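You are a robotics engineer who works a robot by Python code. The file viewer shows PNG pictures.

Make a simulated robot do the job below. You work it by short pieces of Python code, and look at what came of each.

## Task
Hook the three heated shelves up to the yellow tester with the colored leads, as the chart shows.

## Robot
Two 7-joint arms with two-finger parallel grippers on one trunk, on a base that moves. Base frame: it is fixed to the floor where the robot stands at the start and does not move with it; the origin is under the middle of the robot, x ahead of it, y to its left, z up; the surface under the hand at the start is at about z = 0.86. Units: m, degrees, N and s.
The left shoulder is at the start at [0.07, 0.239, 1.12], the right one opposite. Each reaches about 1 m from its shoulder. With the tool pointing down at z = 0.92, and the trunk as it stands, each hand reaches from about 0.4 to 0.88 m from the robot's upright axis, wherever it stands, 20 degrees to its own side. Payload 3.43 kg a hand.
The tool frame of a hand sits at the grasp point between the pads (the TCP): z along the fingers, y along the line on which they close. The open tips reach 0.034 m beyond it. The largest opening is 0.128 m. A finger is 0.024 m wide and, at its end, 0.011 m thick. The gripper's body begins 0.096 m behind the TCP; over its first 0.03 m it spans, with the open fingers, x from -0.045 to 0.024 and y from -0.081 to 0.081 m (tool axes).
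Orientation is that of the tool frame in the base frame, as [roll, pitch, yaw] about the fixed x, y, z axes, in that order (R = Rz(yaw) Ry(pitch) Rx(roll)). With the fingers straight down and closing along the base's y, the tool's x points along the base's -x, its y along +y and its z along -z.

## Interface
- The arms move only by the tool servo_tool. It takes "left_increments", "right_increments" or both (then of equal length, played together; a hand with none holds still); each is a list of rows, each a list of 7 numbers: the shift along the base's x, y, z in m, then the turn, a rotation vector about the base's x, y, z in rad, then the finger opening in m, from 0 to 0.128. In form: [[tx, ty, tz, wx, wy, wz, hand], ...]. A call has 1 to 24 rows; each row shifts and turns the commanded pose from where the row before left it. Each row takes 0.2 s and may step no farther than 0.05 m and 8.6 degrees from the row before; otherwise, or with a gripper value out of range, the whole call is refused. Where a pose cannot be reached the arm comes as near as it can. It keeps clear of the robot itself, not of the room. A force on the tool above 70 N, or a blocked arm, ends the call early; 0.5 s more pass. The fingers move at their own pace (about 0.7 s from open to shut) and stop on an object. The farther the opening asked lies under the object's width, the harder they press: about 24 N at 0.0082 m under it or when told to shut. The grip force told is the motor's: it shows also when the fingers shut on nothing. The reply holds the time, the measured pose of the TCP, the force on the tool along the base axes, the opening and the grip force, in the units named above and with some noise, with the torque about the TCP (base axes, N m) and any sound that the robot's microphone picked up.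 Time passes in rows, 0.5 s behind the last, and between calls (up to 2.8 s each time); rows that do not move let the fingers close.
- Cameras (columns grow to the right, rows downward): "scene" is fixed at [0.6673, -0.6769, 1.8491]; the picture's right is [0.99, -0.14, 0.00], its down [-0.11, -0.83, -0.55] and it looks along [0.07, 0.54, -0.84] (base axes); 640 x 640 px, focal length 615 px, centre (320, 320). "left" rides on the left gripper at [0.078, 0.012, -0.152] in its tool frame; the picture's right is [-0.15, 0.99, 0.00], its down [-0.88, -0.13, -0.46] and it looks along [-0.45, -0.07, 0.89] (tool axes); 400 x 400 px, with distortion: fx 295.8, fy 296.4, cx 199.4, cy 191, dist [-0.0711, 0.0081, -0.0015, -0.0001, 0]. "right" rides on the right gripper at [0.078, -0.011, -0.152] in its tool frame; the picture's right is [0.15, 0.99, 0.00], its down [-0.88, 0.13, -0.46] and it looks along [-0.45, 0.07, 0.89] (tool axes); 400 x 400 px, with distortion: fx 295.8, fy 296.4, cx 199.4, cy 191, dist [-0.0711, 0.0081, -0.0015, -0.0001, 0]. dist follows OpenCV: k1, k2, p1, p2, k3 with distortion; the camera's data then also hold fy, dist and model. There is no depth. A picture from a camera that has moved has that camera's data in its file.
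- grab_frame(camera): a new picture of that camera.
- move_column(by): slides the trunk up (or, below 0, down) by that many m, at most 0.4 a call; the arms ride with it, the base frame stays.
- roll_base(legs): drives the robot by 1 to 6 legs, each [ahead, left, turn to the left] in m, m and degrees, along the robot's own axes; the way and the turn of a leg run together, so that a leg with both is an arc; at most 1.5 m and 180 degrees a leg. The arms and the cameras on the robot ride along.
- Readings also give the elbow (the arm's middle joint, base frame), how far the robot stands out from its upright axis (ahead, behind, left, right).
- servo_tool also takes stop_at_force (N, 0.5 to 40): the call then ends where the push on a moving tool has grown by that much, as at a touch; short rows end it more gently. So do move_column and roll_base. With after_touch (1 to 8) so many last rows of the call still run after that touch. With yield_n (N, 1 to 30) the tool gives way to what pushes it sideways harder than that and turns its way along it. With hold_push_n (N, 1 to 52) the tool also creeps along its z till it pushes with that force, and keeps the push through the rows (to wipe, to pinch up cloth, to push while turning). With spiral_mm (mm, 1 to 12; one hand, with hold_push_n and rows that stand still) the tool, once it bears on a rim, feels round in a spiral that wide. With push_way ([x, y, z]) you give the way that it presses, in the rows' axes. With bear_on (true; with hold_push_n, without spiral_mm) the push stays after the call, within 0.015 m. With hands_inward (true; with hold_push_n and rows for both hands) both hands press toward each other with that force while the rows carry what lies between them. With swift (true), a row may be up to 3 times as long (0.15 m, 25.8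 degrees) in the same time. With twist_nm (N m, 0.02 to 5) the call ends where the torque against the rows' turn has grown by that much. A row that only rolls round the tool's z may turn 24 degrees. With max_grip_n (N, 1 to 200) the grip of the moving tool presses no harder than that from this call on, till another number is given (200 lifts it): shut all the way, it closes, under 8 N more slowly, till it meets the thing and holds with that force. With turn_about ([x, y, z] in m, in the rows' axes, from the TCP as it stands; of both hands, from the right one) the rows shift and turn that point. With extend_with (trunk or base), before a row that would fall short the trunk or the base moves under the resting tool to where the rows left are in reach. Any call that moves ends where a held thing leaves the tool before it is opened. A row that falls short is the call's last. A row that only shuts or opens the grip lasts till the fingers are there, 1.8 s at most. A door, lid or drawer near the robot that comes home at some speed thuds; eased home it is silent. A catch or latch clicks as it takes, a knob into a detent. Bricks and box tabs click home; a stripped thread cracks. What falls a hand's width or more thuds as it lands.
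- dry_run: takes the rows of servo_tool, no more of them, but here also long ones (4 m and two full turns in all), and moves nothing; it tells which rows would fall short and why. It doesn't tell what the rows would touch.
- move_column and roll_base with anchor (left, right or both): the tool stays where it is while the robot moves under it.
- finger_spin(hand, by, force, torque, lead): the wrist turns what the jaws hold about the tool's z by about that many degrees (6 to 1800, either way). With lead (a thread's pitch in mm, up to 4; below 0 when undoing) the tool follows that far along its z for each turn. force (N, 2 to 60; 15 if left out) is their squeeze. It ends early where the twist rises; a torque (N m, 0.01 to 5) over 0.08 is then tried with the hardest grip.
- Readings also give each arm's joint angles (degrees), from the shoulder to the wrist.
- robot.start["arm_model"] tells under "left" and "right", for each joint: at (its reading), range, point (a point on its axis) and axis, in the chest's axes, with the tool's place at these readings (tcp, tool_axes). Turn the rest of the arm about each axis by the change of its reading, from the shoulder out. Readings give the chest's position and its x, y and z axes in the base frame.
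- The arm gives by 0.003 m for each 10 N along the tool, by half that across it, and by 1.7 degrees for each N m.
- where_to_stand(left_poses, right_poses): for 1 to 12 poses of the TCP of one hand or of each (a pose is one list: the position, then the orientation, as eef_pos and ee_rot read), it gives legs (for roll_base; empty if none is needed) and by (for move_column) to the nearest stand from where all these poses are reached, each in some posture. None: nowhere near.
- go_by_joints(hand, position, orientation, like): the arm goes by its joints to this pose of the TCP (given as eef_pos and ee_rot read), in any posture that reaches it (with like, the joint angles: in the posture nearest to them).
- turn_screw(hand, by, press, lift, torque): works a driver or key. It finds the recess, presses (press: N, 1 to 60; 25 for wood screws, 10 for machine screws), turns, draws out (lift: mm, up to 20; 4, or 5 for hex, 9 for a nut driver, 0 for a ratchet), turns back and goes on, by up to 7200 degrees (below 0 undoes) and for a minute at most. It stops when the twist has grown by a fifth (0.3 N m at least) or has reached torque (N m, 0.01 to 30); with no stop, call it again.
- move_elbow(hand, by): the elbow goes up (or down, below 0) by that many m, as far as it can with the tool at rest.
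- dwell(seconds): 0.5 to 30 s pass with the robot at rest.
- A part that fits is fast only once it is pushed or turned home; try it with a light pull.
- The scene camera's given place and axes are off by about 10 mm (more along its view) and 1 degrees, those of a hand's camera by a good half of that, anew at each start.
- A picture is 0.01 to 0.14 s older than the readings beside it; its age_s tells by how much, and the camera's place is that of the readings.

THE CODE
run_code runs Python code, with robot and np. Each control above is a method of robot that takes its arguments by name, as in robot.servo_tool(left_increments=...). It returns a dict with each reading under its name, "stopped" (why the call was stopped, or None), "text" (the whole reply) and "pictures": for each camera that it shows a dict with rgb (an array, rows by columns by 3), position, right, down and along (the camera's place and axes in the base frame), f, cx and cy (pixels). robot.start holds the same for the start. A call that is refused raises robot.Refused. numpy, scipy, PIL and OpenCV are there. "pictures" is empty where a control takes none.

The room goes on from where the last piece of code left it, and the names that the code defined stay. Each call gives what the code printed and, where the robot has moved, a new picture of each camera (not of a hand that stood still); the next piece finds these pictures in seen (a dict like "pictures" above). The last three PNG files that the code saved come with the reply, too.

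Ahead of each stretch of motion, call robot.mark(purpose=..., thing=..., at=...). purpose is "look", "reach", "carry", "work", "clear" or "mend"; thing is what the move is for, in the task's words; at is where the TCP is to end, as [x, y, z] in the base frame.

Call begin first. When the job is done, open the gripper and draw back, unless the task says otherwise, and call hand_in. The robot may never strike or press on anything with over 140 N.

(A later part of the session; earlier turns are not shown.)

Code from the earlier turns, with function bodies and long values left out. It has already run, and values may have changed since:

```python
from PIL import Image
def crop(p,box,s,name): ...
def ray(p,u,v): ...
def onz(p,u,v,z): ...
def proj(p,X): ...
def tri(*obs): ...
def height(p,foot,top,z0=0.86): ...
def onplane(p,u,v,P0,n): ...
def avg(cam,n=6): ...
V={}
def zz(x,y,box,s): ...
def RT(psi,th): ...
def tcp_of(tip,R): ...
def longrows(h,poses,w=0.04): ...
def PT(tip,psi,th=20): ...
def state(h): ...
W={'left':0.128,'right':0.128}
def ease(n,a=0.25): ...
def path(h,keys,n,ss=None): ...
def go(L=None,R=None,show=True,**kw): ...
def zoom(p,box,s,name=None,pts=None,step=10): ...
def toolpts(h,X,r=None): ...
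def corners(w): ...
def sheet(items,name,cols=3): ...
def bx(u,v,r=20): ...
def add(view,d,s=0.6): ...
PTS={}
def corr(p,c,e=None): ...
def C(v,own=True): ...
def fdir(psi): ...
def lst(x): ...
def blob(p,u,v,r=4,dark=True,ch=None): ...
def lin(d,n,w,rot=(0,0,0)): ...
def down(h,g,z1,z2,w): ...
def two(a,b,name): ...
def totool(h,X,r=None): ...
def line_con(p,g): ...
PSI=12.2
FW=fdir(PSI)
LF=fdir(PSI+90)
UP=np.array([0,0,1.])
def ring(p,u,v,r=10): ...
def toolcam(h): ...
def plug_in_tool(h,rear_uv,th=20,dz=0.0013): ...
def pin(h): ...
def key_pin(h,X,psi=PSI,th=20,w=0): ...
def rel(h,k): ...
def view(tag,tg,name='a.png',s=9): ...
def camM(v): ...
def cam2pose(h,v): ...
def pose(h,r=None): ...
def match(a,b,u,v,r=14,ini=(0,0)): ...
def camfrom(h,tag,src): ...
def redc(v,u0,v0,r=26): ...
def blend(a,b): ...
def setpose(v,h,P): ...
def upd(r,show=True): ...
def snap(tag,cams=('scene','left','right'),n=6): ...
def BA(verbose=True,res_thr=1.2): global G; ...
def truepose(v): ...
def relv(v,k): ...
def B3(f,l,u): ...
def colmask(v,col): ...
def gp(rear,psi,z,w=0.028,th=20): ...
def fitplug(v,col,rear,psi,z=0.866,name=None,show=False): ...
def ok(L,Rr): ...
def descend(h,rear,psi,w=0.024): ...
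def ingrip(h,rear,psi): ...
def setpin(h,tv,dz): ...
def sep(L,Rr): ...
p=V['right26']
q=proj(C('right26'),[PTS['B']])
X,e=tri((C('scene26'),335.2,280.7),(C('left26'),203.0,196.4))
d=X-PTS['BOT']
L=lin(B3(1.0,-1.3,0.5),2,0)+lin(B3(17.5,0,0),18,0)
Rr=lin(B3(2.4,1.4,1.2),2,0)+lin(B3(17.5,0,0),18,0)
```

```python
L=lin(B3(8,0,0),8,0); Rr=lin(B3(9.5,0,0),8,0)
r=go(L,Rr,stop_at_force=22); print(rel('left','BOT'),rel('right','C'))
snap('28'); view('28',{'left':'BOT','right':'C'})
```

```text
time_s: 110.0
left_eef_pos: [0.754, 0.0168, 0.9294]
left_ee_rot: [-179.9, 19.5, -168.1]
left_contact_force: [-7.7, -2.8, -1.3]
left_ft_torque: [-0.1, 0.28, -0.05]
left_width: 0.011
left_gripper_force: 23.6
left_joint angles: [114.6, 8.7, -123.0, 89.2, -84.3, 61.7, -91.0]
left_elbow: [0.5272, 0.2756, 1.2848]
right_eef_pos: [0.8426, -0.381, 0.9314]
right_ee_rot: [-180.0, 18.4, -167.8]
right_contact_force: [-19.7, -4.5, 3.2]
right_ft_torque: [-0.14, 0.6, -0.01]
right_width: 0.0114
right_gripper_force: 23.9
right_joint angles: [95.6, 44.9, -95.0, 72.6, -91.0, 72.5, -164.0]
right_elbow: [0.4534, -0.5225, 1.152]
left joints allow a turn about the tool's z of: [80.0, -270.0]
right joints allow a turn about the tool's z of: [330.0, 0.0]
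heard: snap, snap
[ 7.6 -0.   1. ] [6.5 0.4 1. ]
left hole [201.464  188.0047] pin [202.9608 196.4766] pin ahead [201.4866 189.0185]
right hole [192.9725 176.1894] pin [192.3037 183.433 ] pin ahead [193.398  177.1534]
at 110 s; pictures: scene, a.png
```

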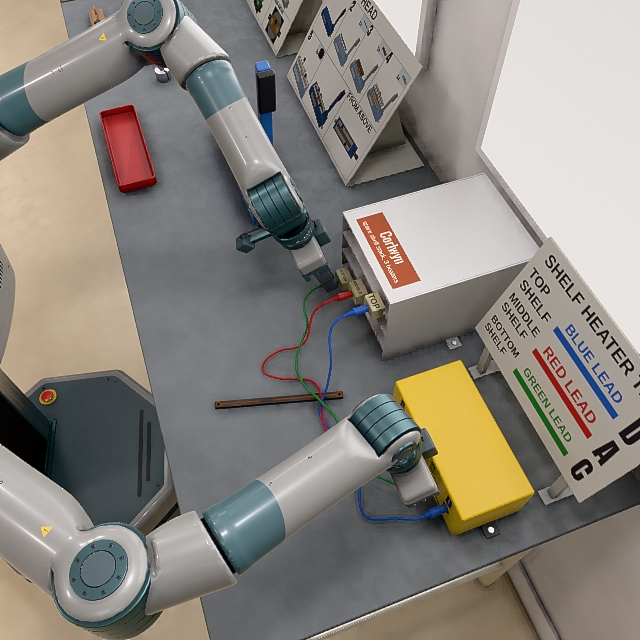

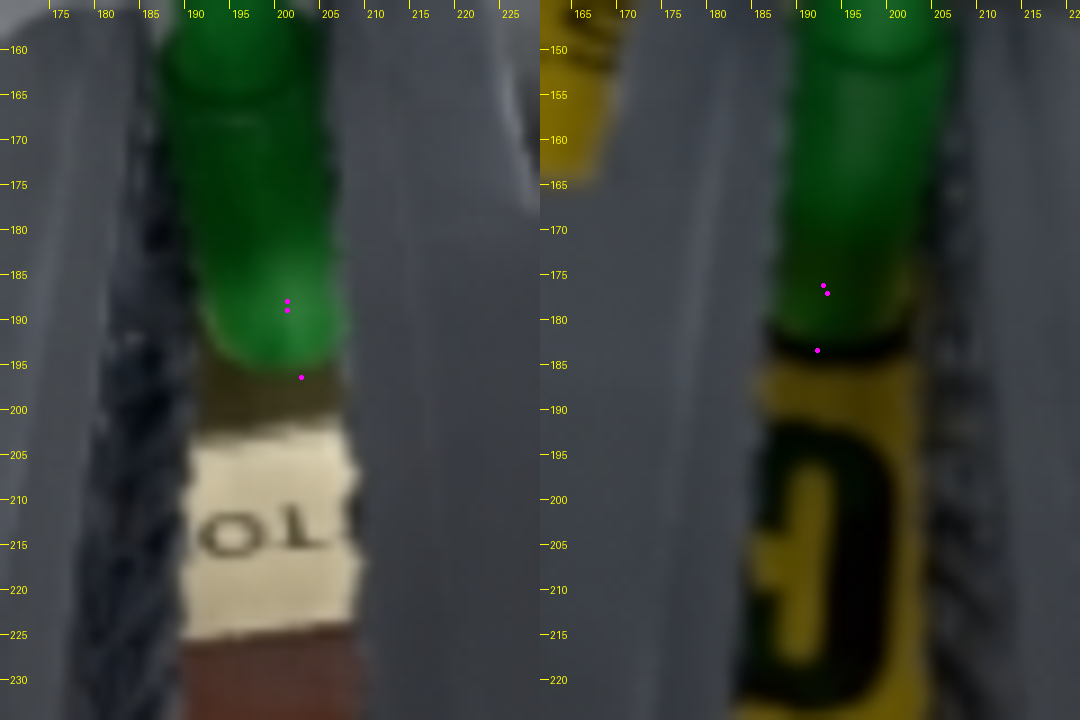

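```python
L=lin(B3(-4,0,0),2,0)+lin(B3(-4.5,0,0),9,0)+lin((0,0,0),2,0); Rr=lin(B3(-6,0,0),2,0)+lin(B3(-4.5,0,0),9,0)+lin((0,0,0),2,0)
r=go(L,Rr,stop_at_force=3.5); print(rel('left','BOT'),rel('right','C'))
snap('29',('left','right')); view('29',{'left':'BOT','right':'C'})
```

```text
time_s: 111.3
left_eef_pos: [0.7539, 0.0169, 0.9292]
left_ee_rot: [-179.8, 20.0, -168.1]
left_contact_force: [-0.9, -0.8, 1.3]
left_ft_torque: [-0.05, 0.0, -0.02]
left_width: 0.011
left_gripper_force: 23.7
left_joint angles: [115.1, 8.7, -123.1, 90.2, -84.9, 61.5, -90.0]
left_elbow: [0.5252, 0.2761, 1.2873]
right_eef_pos: [0.8426, -0.38, 0.9306]
right_ee_rot: [-179.5, 19.3, -167.9]
right_contact_force: [-1.8, -3.3, 1.3]
right_ft_torque: [-0.13, 0.08, -0.11]
right_width: 0.0114
right_gripper_force: 24.0
right_joint angles: [95.8, 46.1, -95.0, 75.2, -92.4, 71.6, -162.2]
right_elbow: [0.4494, -0.5255, 1.1508]
left joints allow a turn about the tool's z of: [80.0, -270.0]
right joints allow a turn about the tool's z of: [330.0, 0.0]
stopped in row 4 (right hand): the force on the tool changed by as much as was asked; the commanded pose now lies on the row's line, as far along as the tool got
[7.7 0.2 0.9] [6.9 0.3 0.8]
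left hole [201.0957 188.0587] pin [202.9608 196.4766] pin ahead [201.4645 188.9829]
right hole [193.0258 175.9231] pin [192.3037 183.433 ] pin ahead [193.4178 176.7886]
at 111 s; pictures: scene, a.png
```

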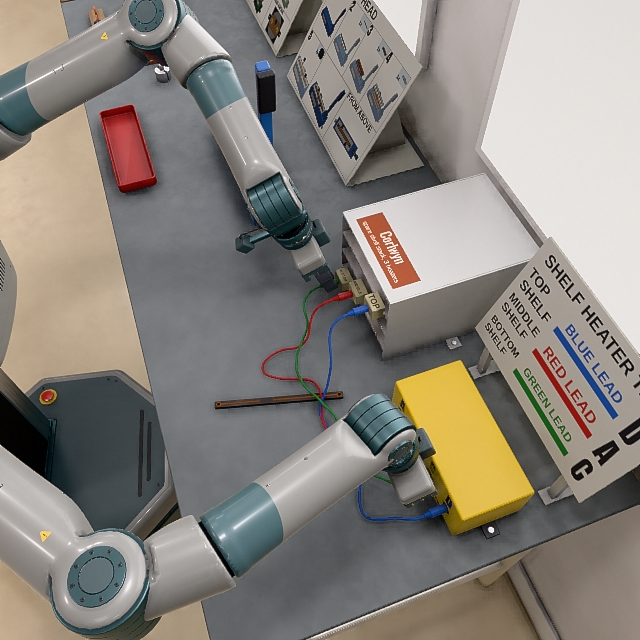

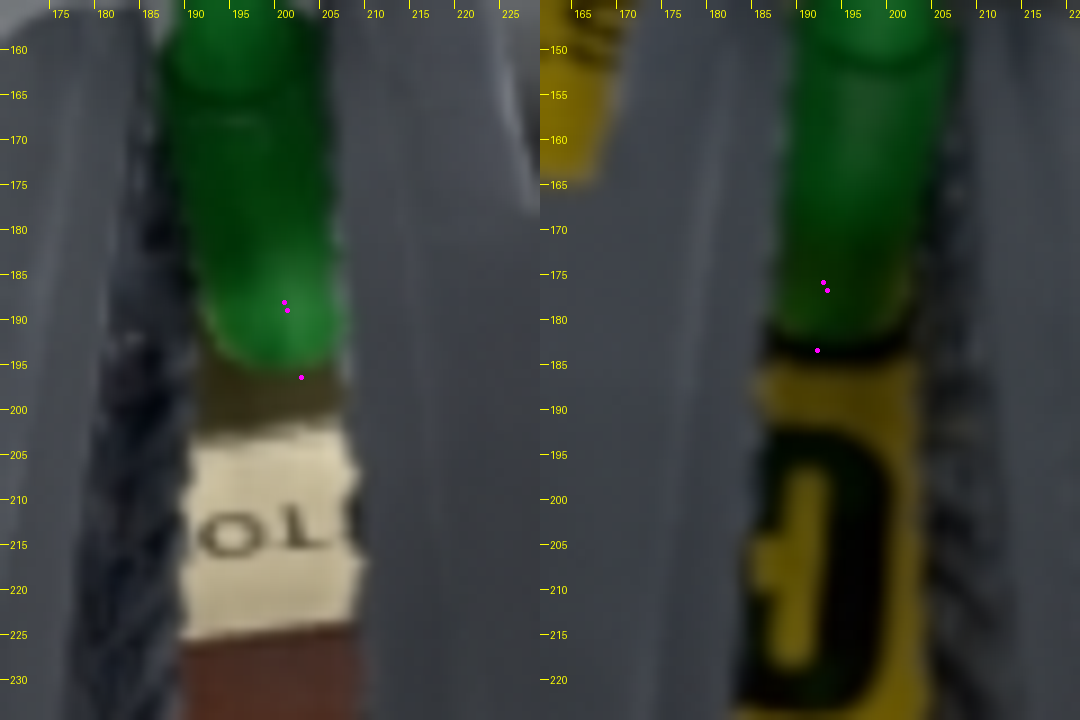

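```python
L=lin(B3(-1.8,0,0),2,0)+lin((0,0,0),3,0); Rr=lin(B3(-2.0,-0.6,0),2,0)+lin((0,0,0),3,0)
r=go(L,Rr); print(rel('left','BOT'),rel('right','C'))
snap('30',('left','right')); view('30',{'left':'BOT','right':'C'})
```

```text
time_s: 112.4
left_eef_pos: [0.7538, 0.0169, 0.9291]
left_ee_rot: [-179.6, 20.0, -168.1]
left_contact_force: [1.4, -1.8, -0.2]
left_mean force: [1.04, -2.03, -0.07]
left_ft_torque: [-0.06, -0.01, -0.03]
left_width: 0.011
left_gripper_force: 24.0
left_joint angles: [115.2, 8.8, -123.1, 90.6, -85.2, 61.4, -89.6]
left_elbow: [0.5237, 0.2753, 1.2921]
right_eef_pos: [0.8417, -0.3802, 0.9299]
right_ee_rot: [180.0, 20.1, -167.5]
right_contact_force: [3.6, -1.2, 3.6]
right_mean force: [2.95, -2.11, 2.16]
right_ft_torque: [-0.06, -0.12, -0.13]
right_width: 0.0114
right_gripper_force: 23.6
right_joint angles: [95.5, 46.9, -94.6, 75.9, -92.3, 70.7, -162.7]
right_elbow: [0.444, -0.5311, 1.1511]
left joints allow a turn about the tool's z of: [80.0, -270.0]
right joints allow a turn about the tool's z of: [330.0, 0.0]
[7.6 0.  1.2] [6.  0.6 1.7]
left hole [201.369  187.8587] pin [202.9608 196.4766] pin ahead [201.4854 189.1581]
right hole [192.6927 176.043 ] pin [192.3037 183.433 ] pin ahead [193.3241 177.8448]
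at 112 s; pictures: scene, a.png
```

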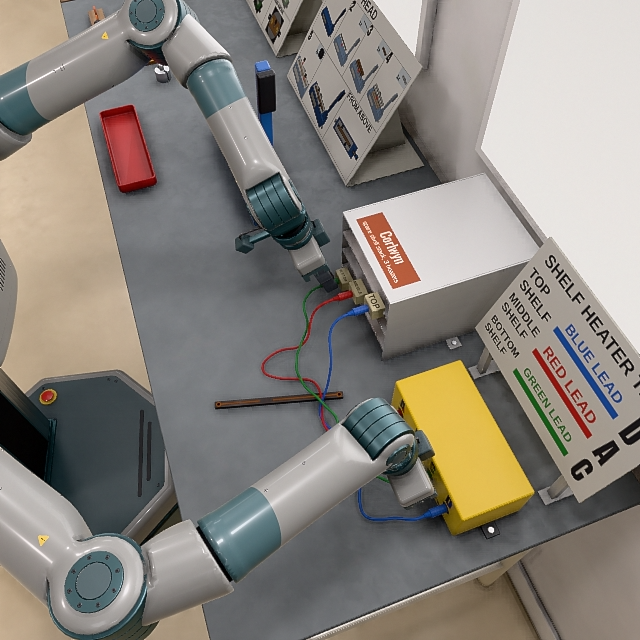

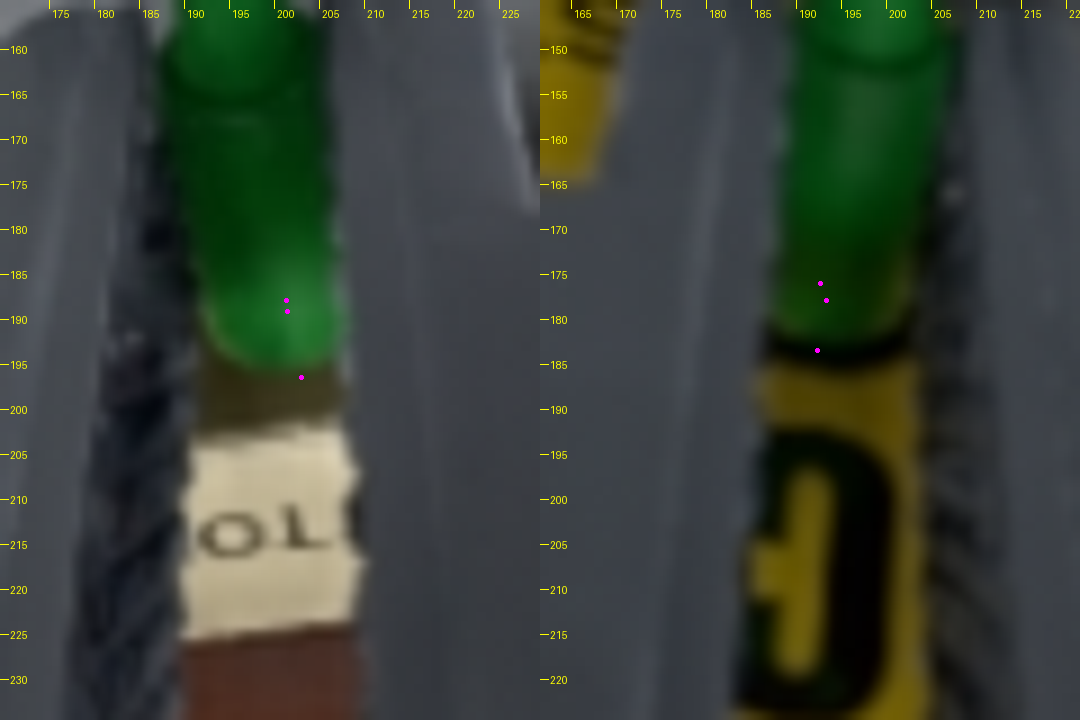

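```python
L=lin(B3(-1.4,0,0),1,0)+lin((0,0,0),3,0); Rr=lin(B3(0.6,-0.5,0.4),1,0.024)+lin((0,0,0),3,0.024)
r=go(L,Rr); print(rel('left','BOT'))
snap('31',('left','right')); view('31',{'left':'BOT','right':'C'})
```

```text
time_s: 114.1
left_eef_pos: [0.7537, 0.0169, 0.929]
left_ee_rot: [-179.7, 20.4, -168.1]
left_contact_force: [5.5, -1.5, -0.7]
left_mean force: [4.61, -1.47, -0.13]
left_ft_torque: [-0.02, -0.15, -0.07]
left_width: 0.011
left_gripper_force: 24.5
left_joint angles: [115.3, 8.8, -123.2, 90.8, -85.5, 61.3, -89.3]
left_elbow: [0.5248, 0.2799, 1.2881]
right_eef_pos: [0.8414, -0.3814, 0.9275]
right_ee_rot: [179.8, 20.2, -167.7]
right_contact_force: [1.0, -0.8, 0.3]
right_mean force: [-0.07, 0.18, -0.08]
right_ft_torque: [0.04, 0.04, 0.03]
right_width: 0.0246
right_gripper_force: 0.0
right_joint angles: [95.4, 46.9, -94.6, 75.9, -92.2, 70.7, -162.7]
right_elbow: [0.4456, -0.5322, 1.151]
left joints allow a turn about the tool's z of: [80.0, -270.0]
right joints allow a turn about the tool's z of: [330.0, 0.0]
[7.9 0.  0.6]
left hole [201.3938 188.3124] pin [202.9608 196.4766] pin ahead [201.4382 188.914 ]
right hole [193.5303 178.4353] pin [192.3037 183.433 ] pin ahead [193.3246 177.8174]
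at 114 s; pictures: scene, right, a.png
```

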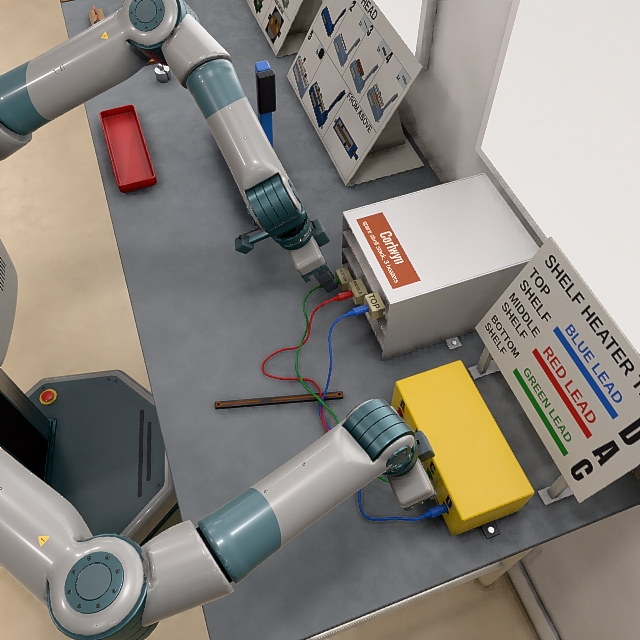

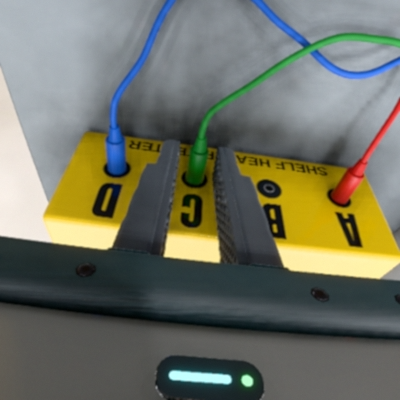

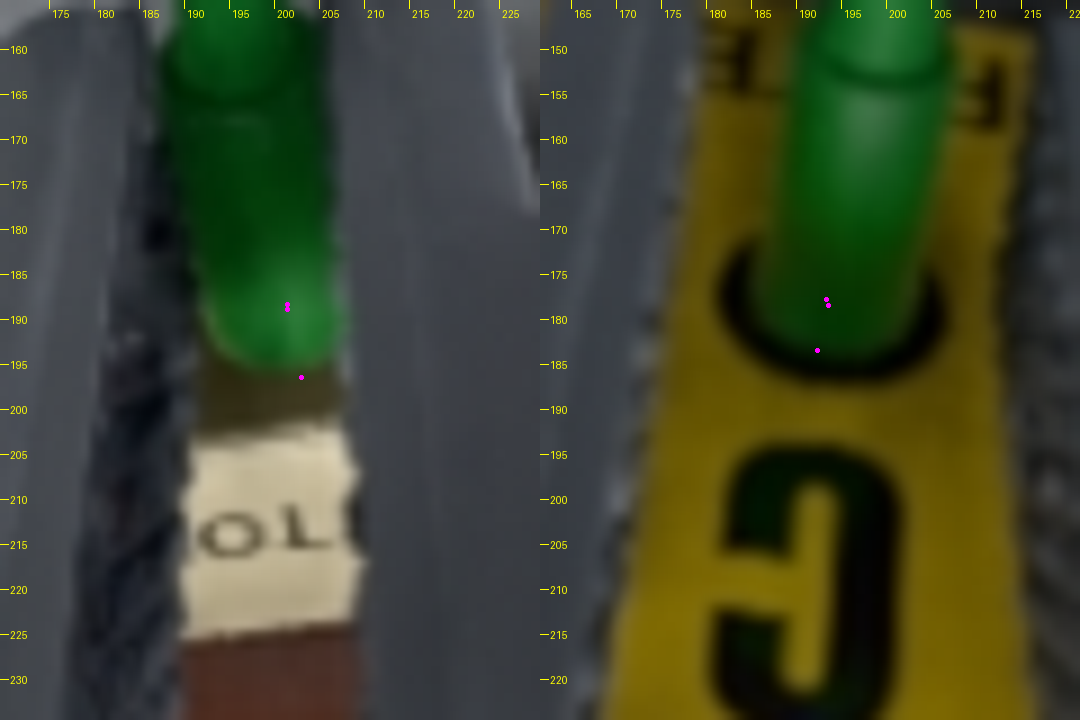

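```python
sl,sr=state('left'),state('right')
def k_(s,f,u,w,dpsi=0): t=s[:3]+f*FW+u*UP; return (t[0],t[1],t[2],s[3]+dpsi,20,w)
W['left']=0.024
L=lin(B3(1,0,0),1,0.024)+lin((0,0,0),1,0.024)+path('left',[k_(sl,-0.02,0.045,0.026),k_(sl,-0.15,0.17,0.09)],13,ss=[0.3,1])
Rr=path('right',[k_(sr,-0.02,0.05,0.026),k_(sr,-0.16,0.19,0.09,-6)],15,ss=[0.3,1])
if ok(L,Rr):
    robot.mark(purpose='clear',thing='green lead',at=lst(PT(k_(sl,-0.15,0.17,0.09)[:3],PSI)[0]))
    go(L,Rr); print(state('left'),state('right'))
snap('32')
crop(V['scene32'],(290,255,480,545),4,'a.png')
a=Image.fromarray(V['left32']['rgb']).crop((0,60,400,300)).rotate(180).resize((1200,720),Image.BICUBIC); a.save('b.png')
a=Image.fromarray(V['right32']['rgb']).crop((50,60,400,270)).rotate(180).resize((1225,735),Image.BICUBIC); a.save('c.png')
d=np.abs(V['scene32']['rgb'].astype(int)-V['scene0']['rgb'].astype(int)).max(2)
for n,(u,v) in dict(stripA=(218,403),stripB=(338,393),tray=(150,178),handle=(265,70)).items(): print(n,match(V['scene0'],V['scene32'],u,v,5).round(2))
```

```text
left max step 0.03 0.1
right max step 0.0278 1.1
every row is in reach
time_s: 117.9
left_eef_pos: [0.6056, -0.017, 1.0975]
left_ee_rot: [179.7, 19.7, -168.3]
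left_contact_force: [0.0, 0.4, -0.7]
left_ft_torque: [-0.01, 0.02, 0.01]
left_width: 0.0898
left_gripper_force: 0.0
left_joint angles: [134.4, 10.1, -111.3, 106.3, -69.8, 72.7, -81.0]
left_elbow: [0.4454, 0.2828, 1.4151]
right_eef_pos: [0.6841, -0.4142, 1.1204]
right_ee_rot: [180.0, 19.7, -173.4]
right_contact_force: [-0.4, -0.4, -0.3]
right_ft_torque: [-0.01, 0.01, 0.01]
right_width: 0.0903
right_gripper_force: 0.0
right_joint angles: [114.9, 61.3, -89.5, 98.9, -85.1, 93.3, -148.4]
right_elbow: [0.3413, -0.6018, 1.2218]
left joints allow a turn about the tool's z of: [90.0, -280.0]
right joints allow a turn about the tool's z of: [320.0, -20.0]
[ 0.6169 -0.015   1.0658 11.8731 19.7839] [ 0.696  -0.4128  1.0885  6.5621 19.6984]
stripA [-6.02 -3.59]
stripB [-0.21  0.57]
tray [-16.52   0.33]
handle [0.01 0.01]
at 118 s; pictures: scene, right, left, a.png, b.png, c.png
```

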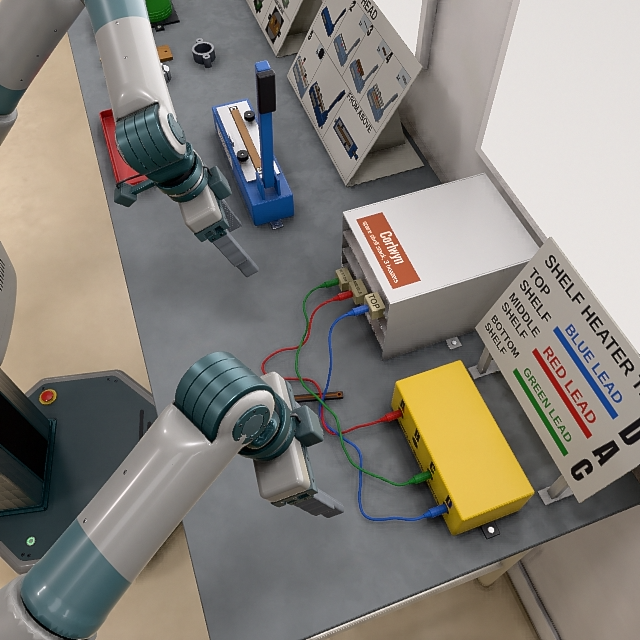

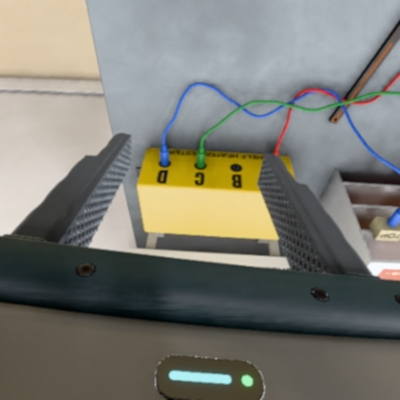

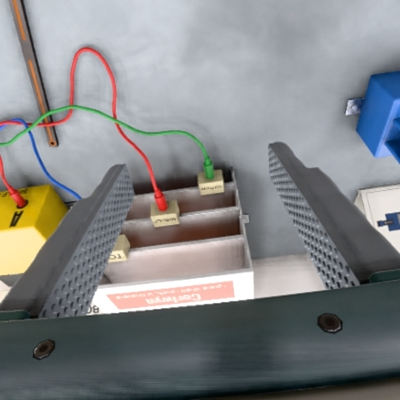

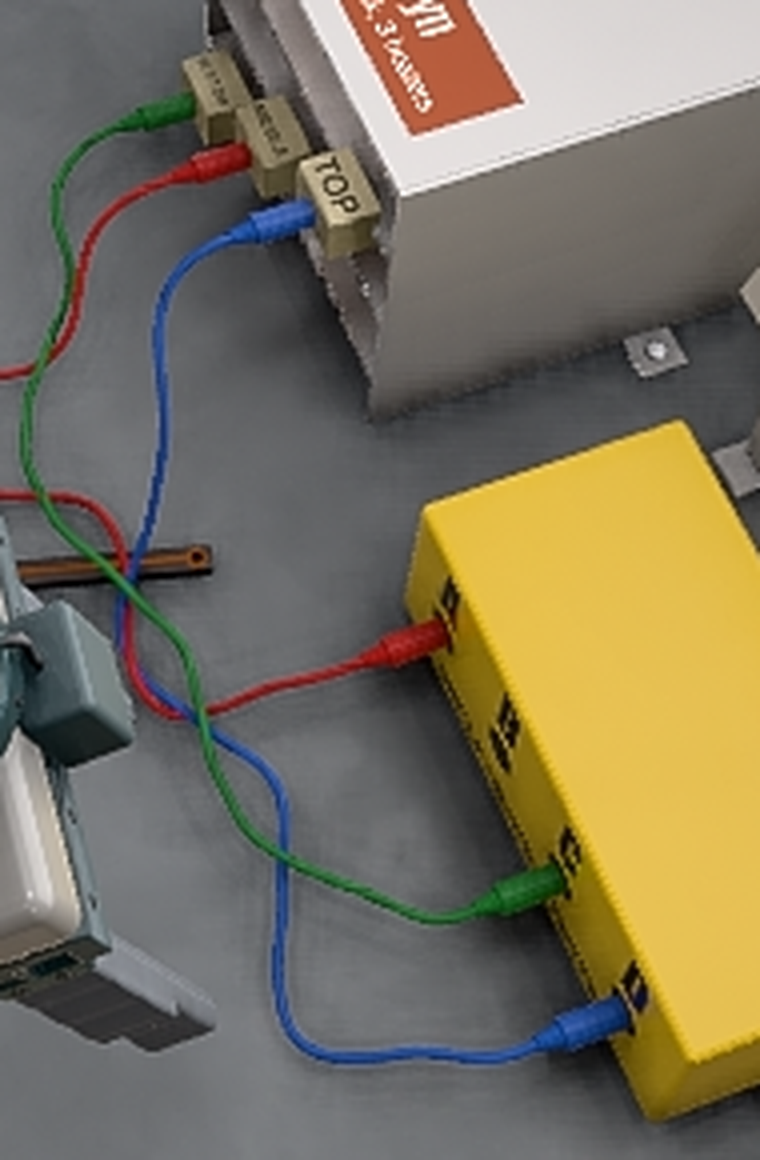

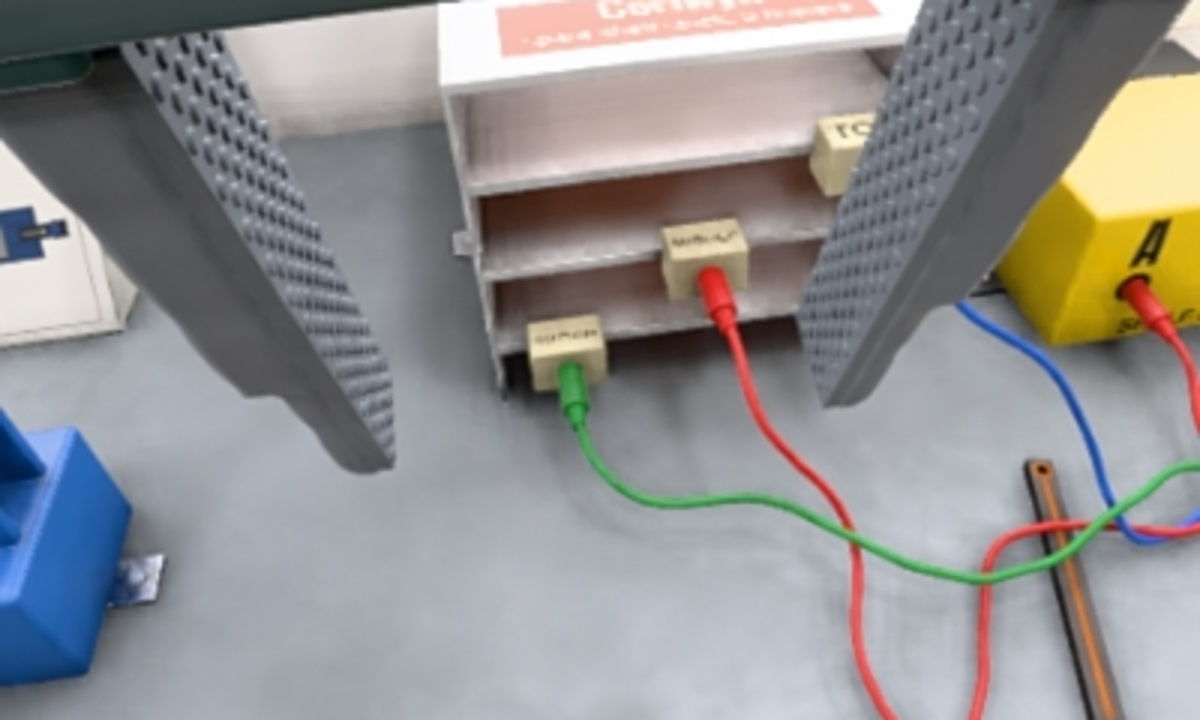

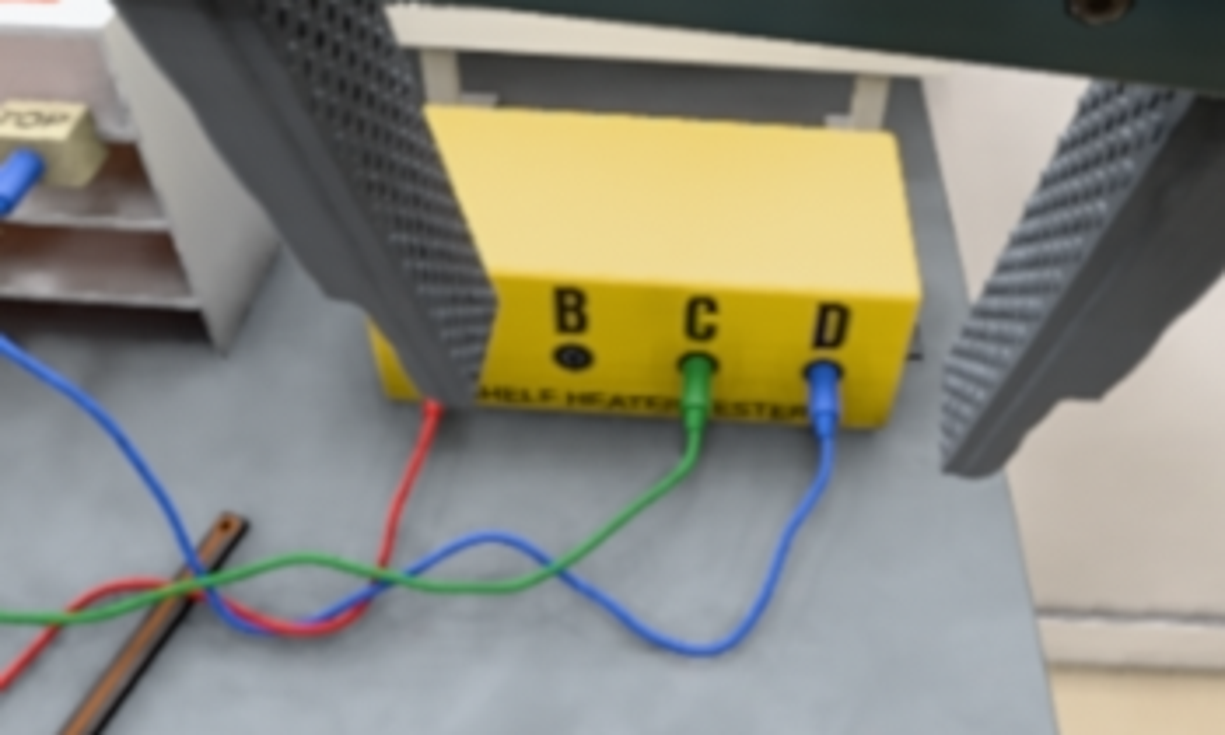

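```python
for n,(u,v) in dict(stripA=(218,403),stripB=(338,393),tray=(150,178),handle=(265,70)).items(): print(n,match(V['scene0'],V['scene27'],u,v,5).round(2))
print('strip now',proj(C('left32'),[PTS['stripB']]),blob(V['left32'],*proj(C('left32'),[PTS['stripB']])[0],3))
s=C('scene32'); a=np.linspace(0,2*np.pi,10,endpoint=False); ims=[]
for k in('BOT','MID','TOP','A','C','D'):
    pts=np.vstack([PTS[k]-d*FW+0.006*(np.outer(np.cos(a),LF)+np.outer(np.sin(a),UP)) for d in(0,0.025)]); q=proj(s,pts); c=q.mean(0)
    ims.append(zoom(V['scene32'],bx(*c,16),12,None,q,10))
o=Image.new('RGB',(384*3,384*2))
for i,m in enumerate(ims): o.paste(m,((i%3)*384,(i//3)*384))
o.save('a.png')
```

```text
stripA [0.1  0.08]
stripB [-0.2   0.59]
tray [-0.05 -0.14]
handle [ 0.14 -0.03]
strip now [[ 51.9249 143.1206]] (np.float64(51.99), np.float64(142.83))
at 118 s; pictures: a.png
```

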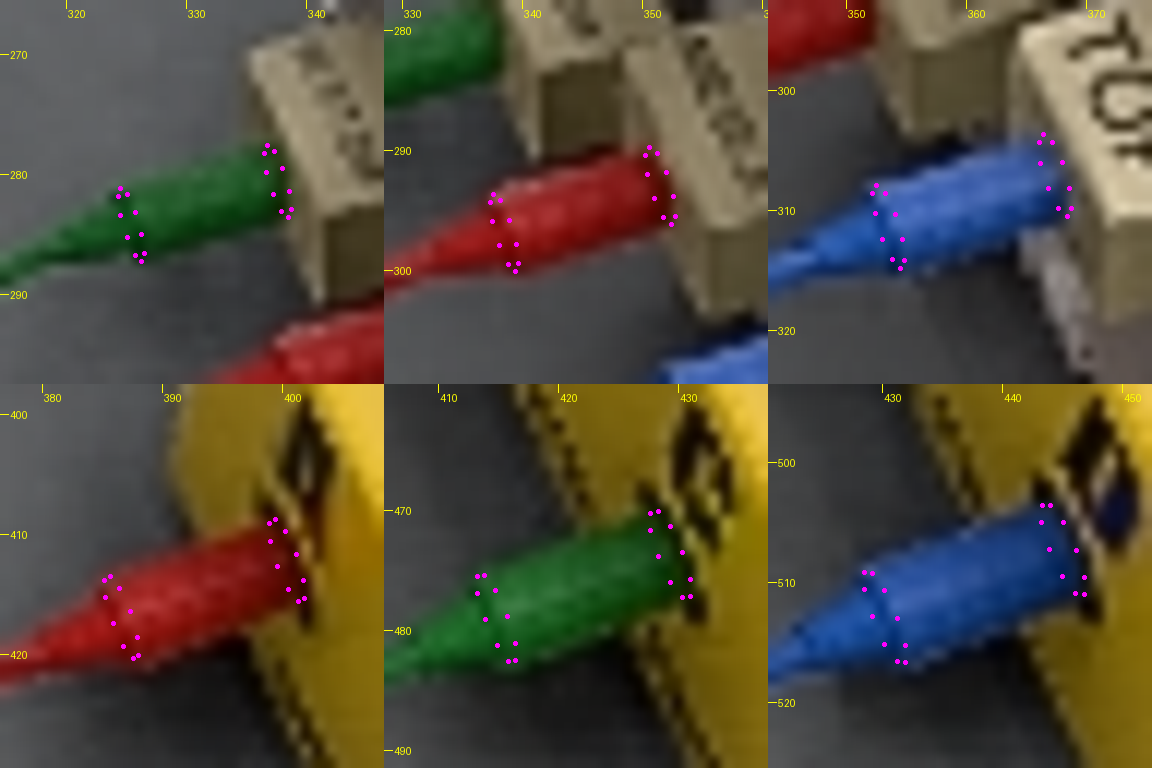

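Request:
hand_in()

```text
Handed in.
```

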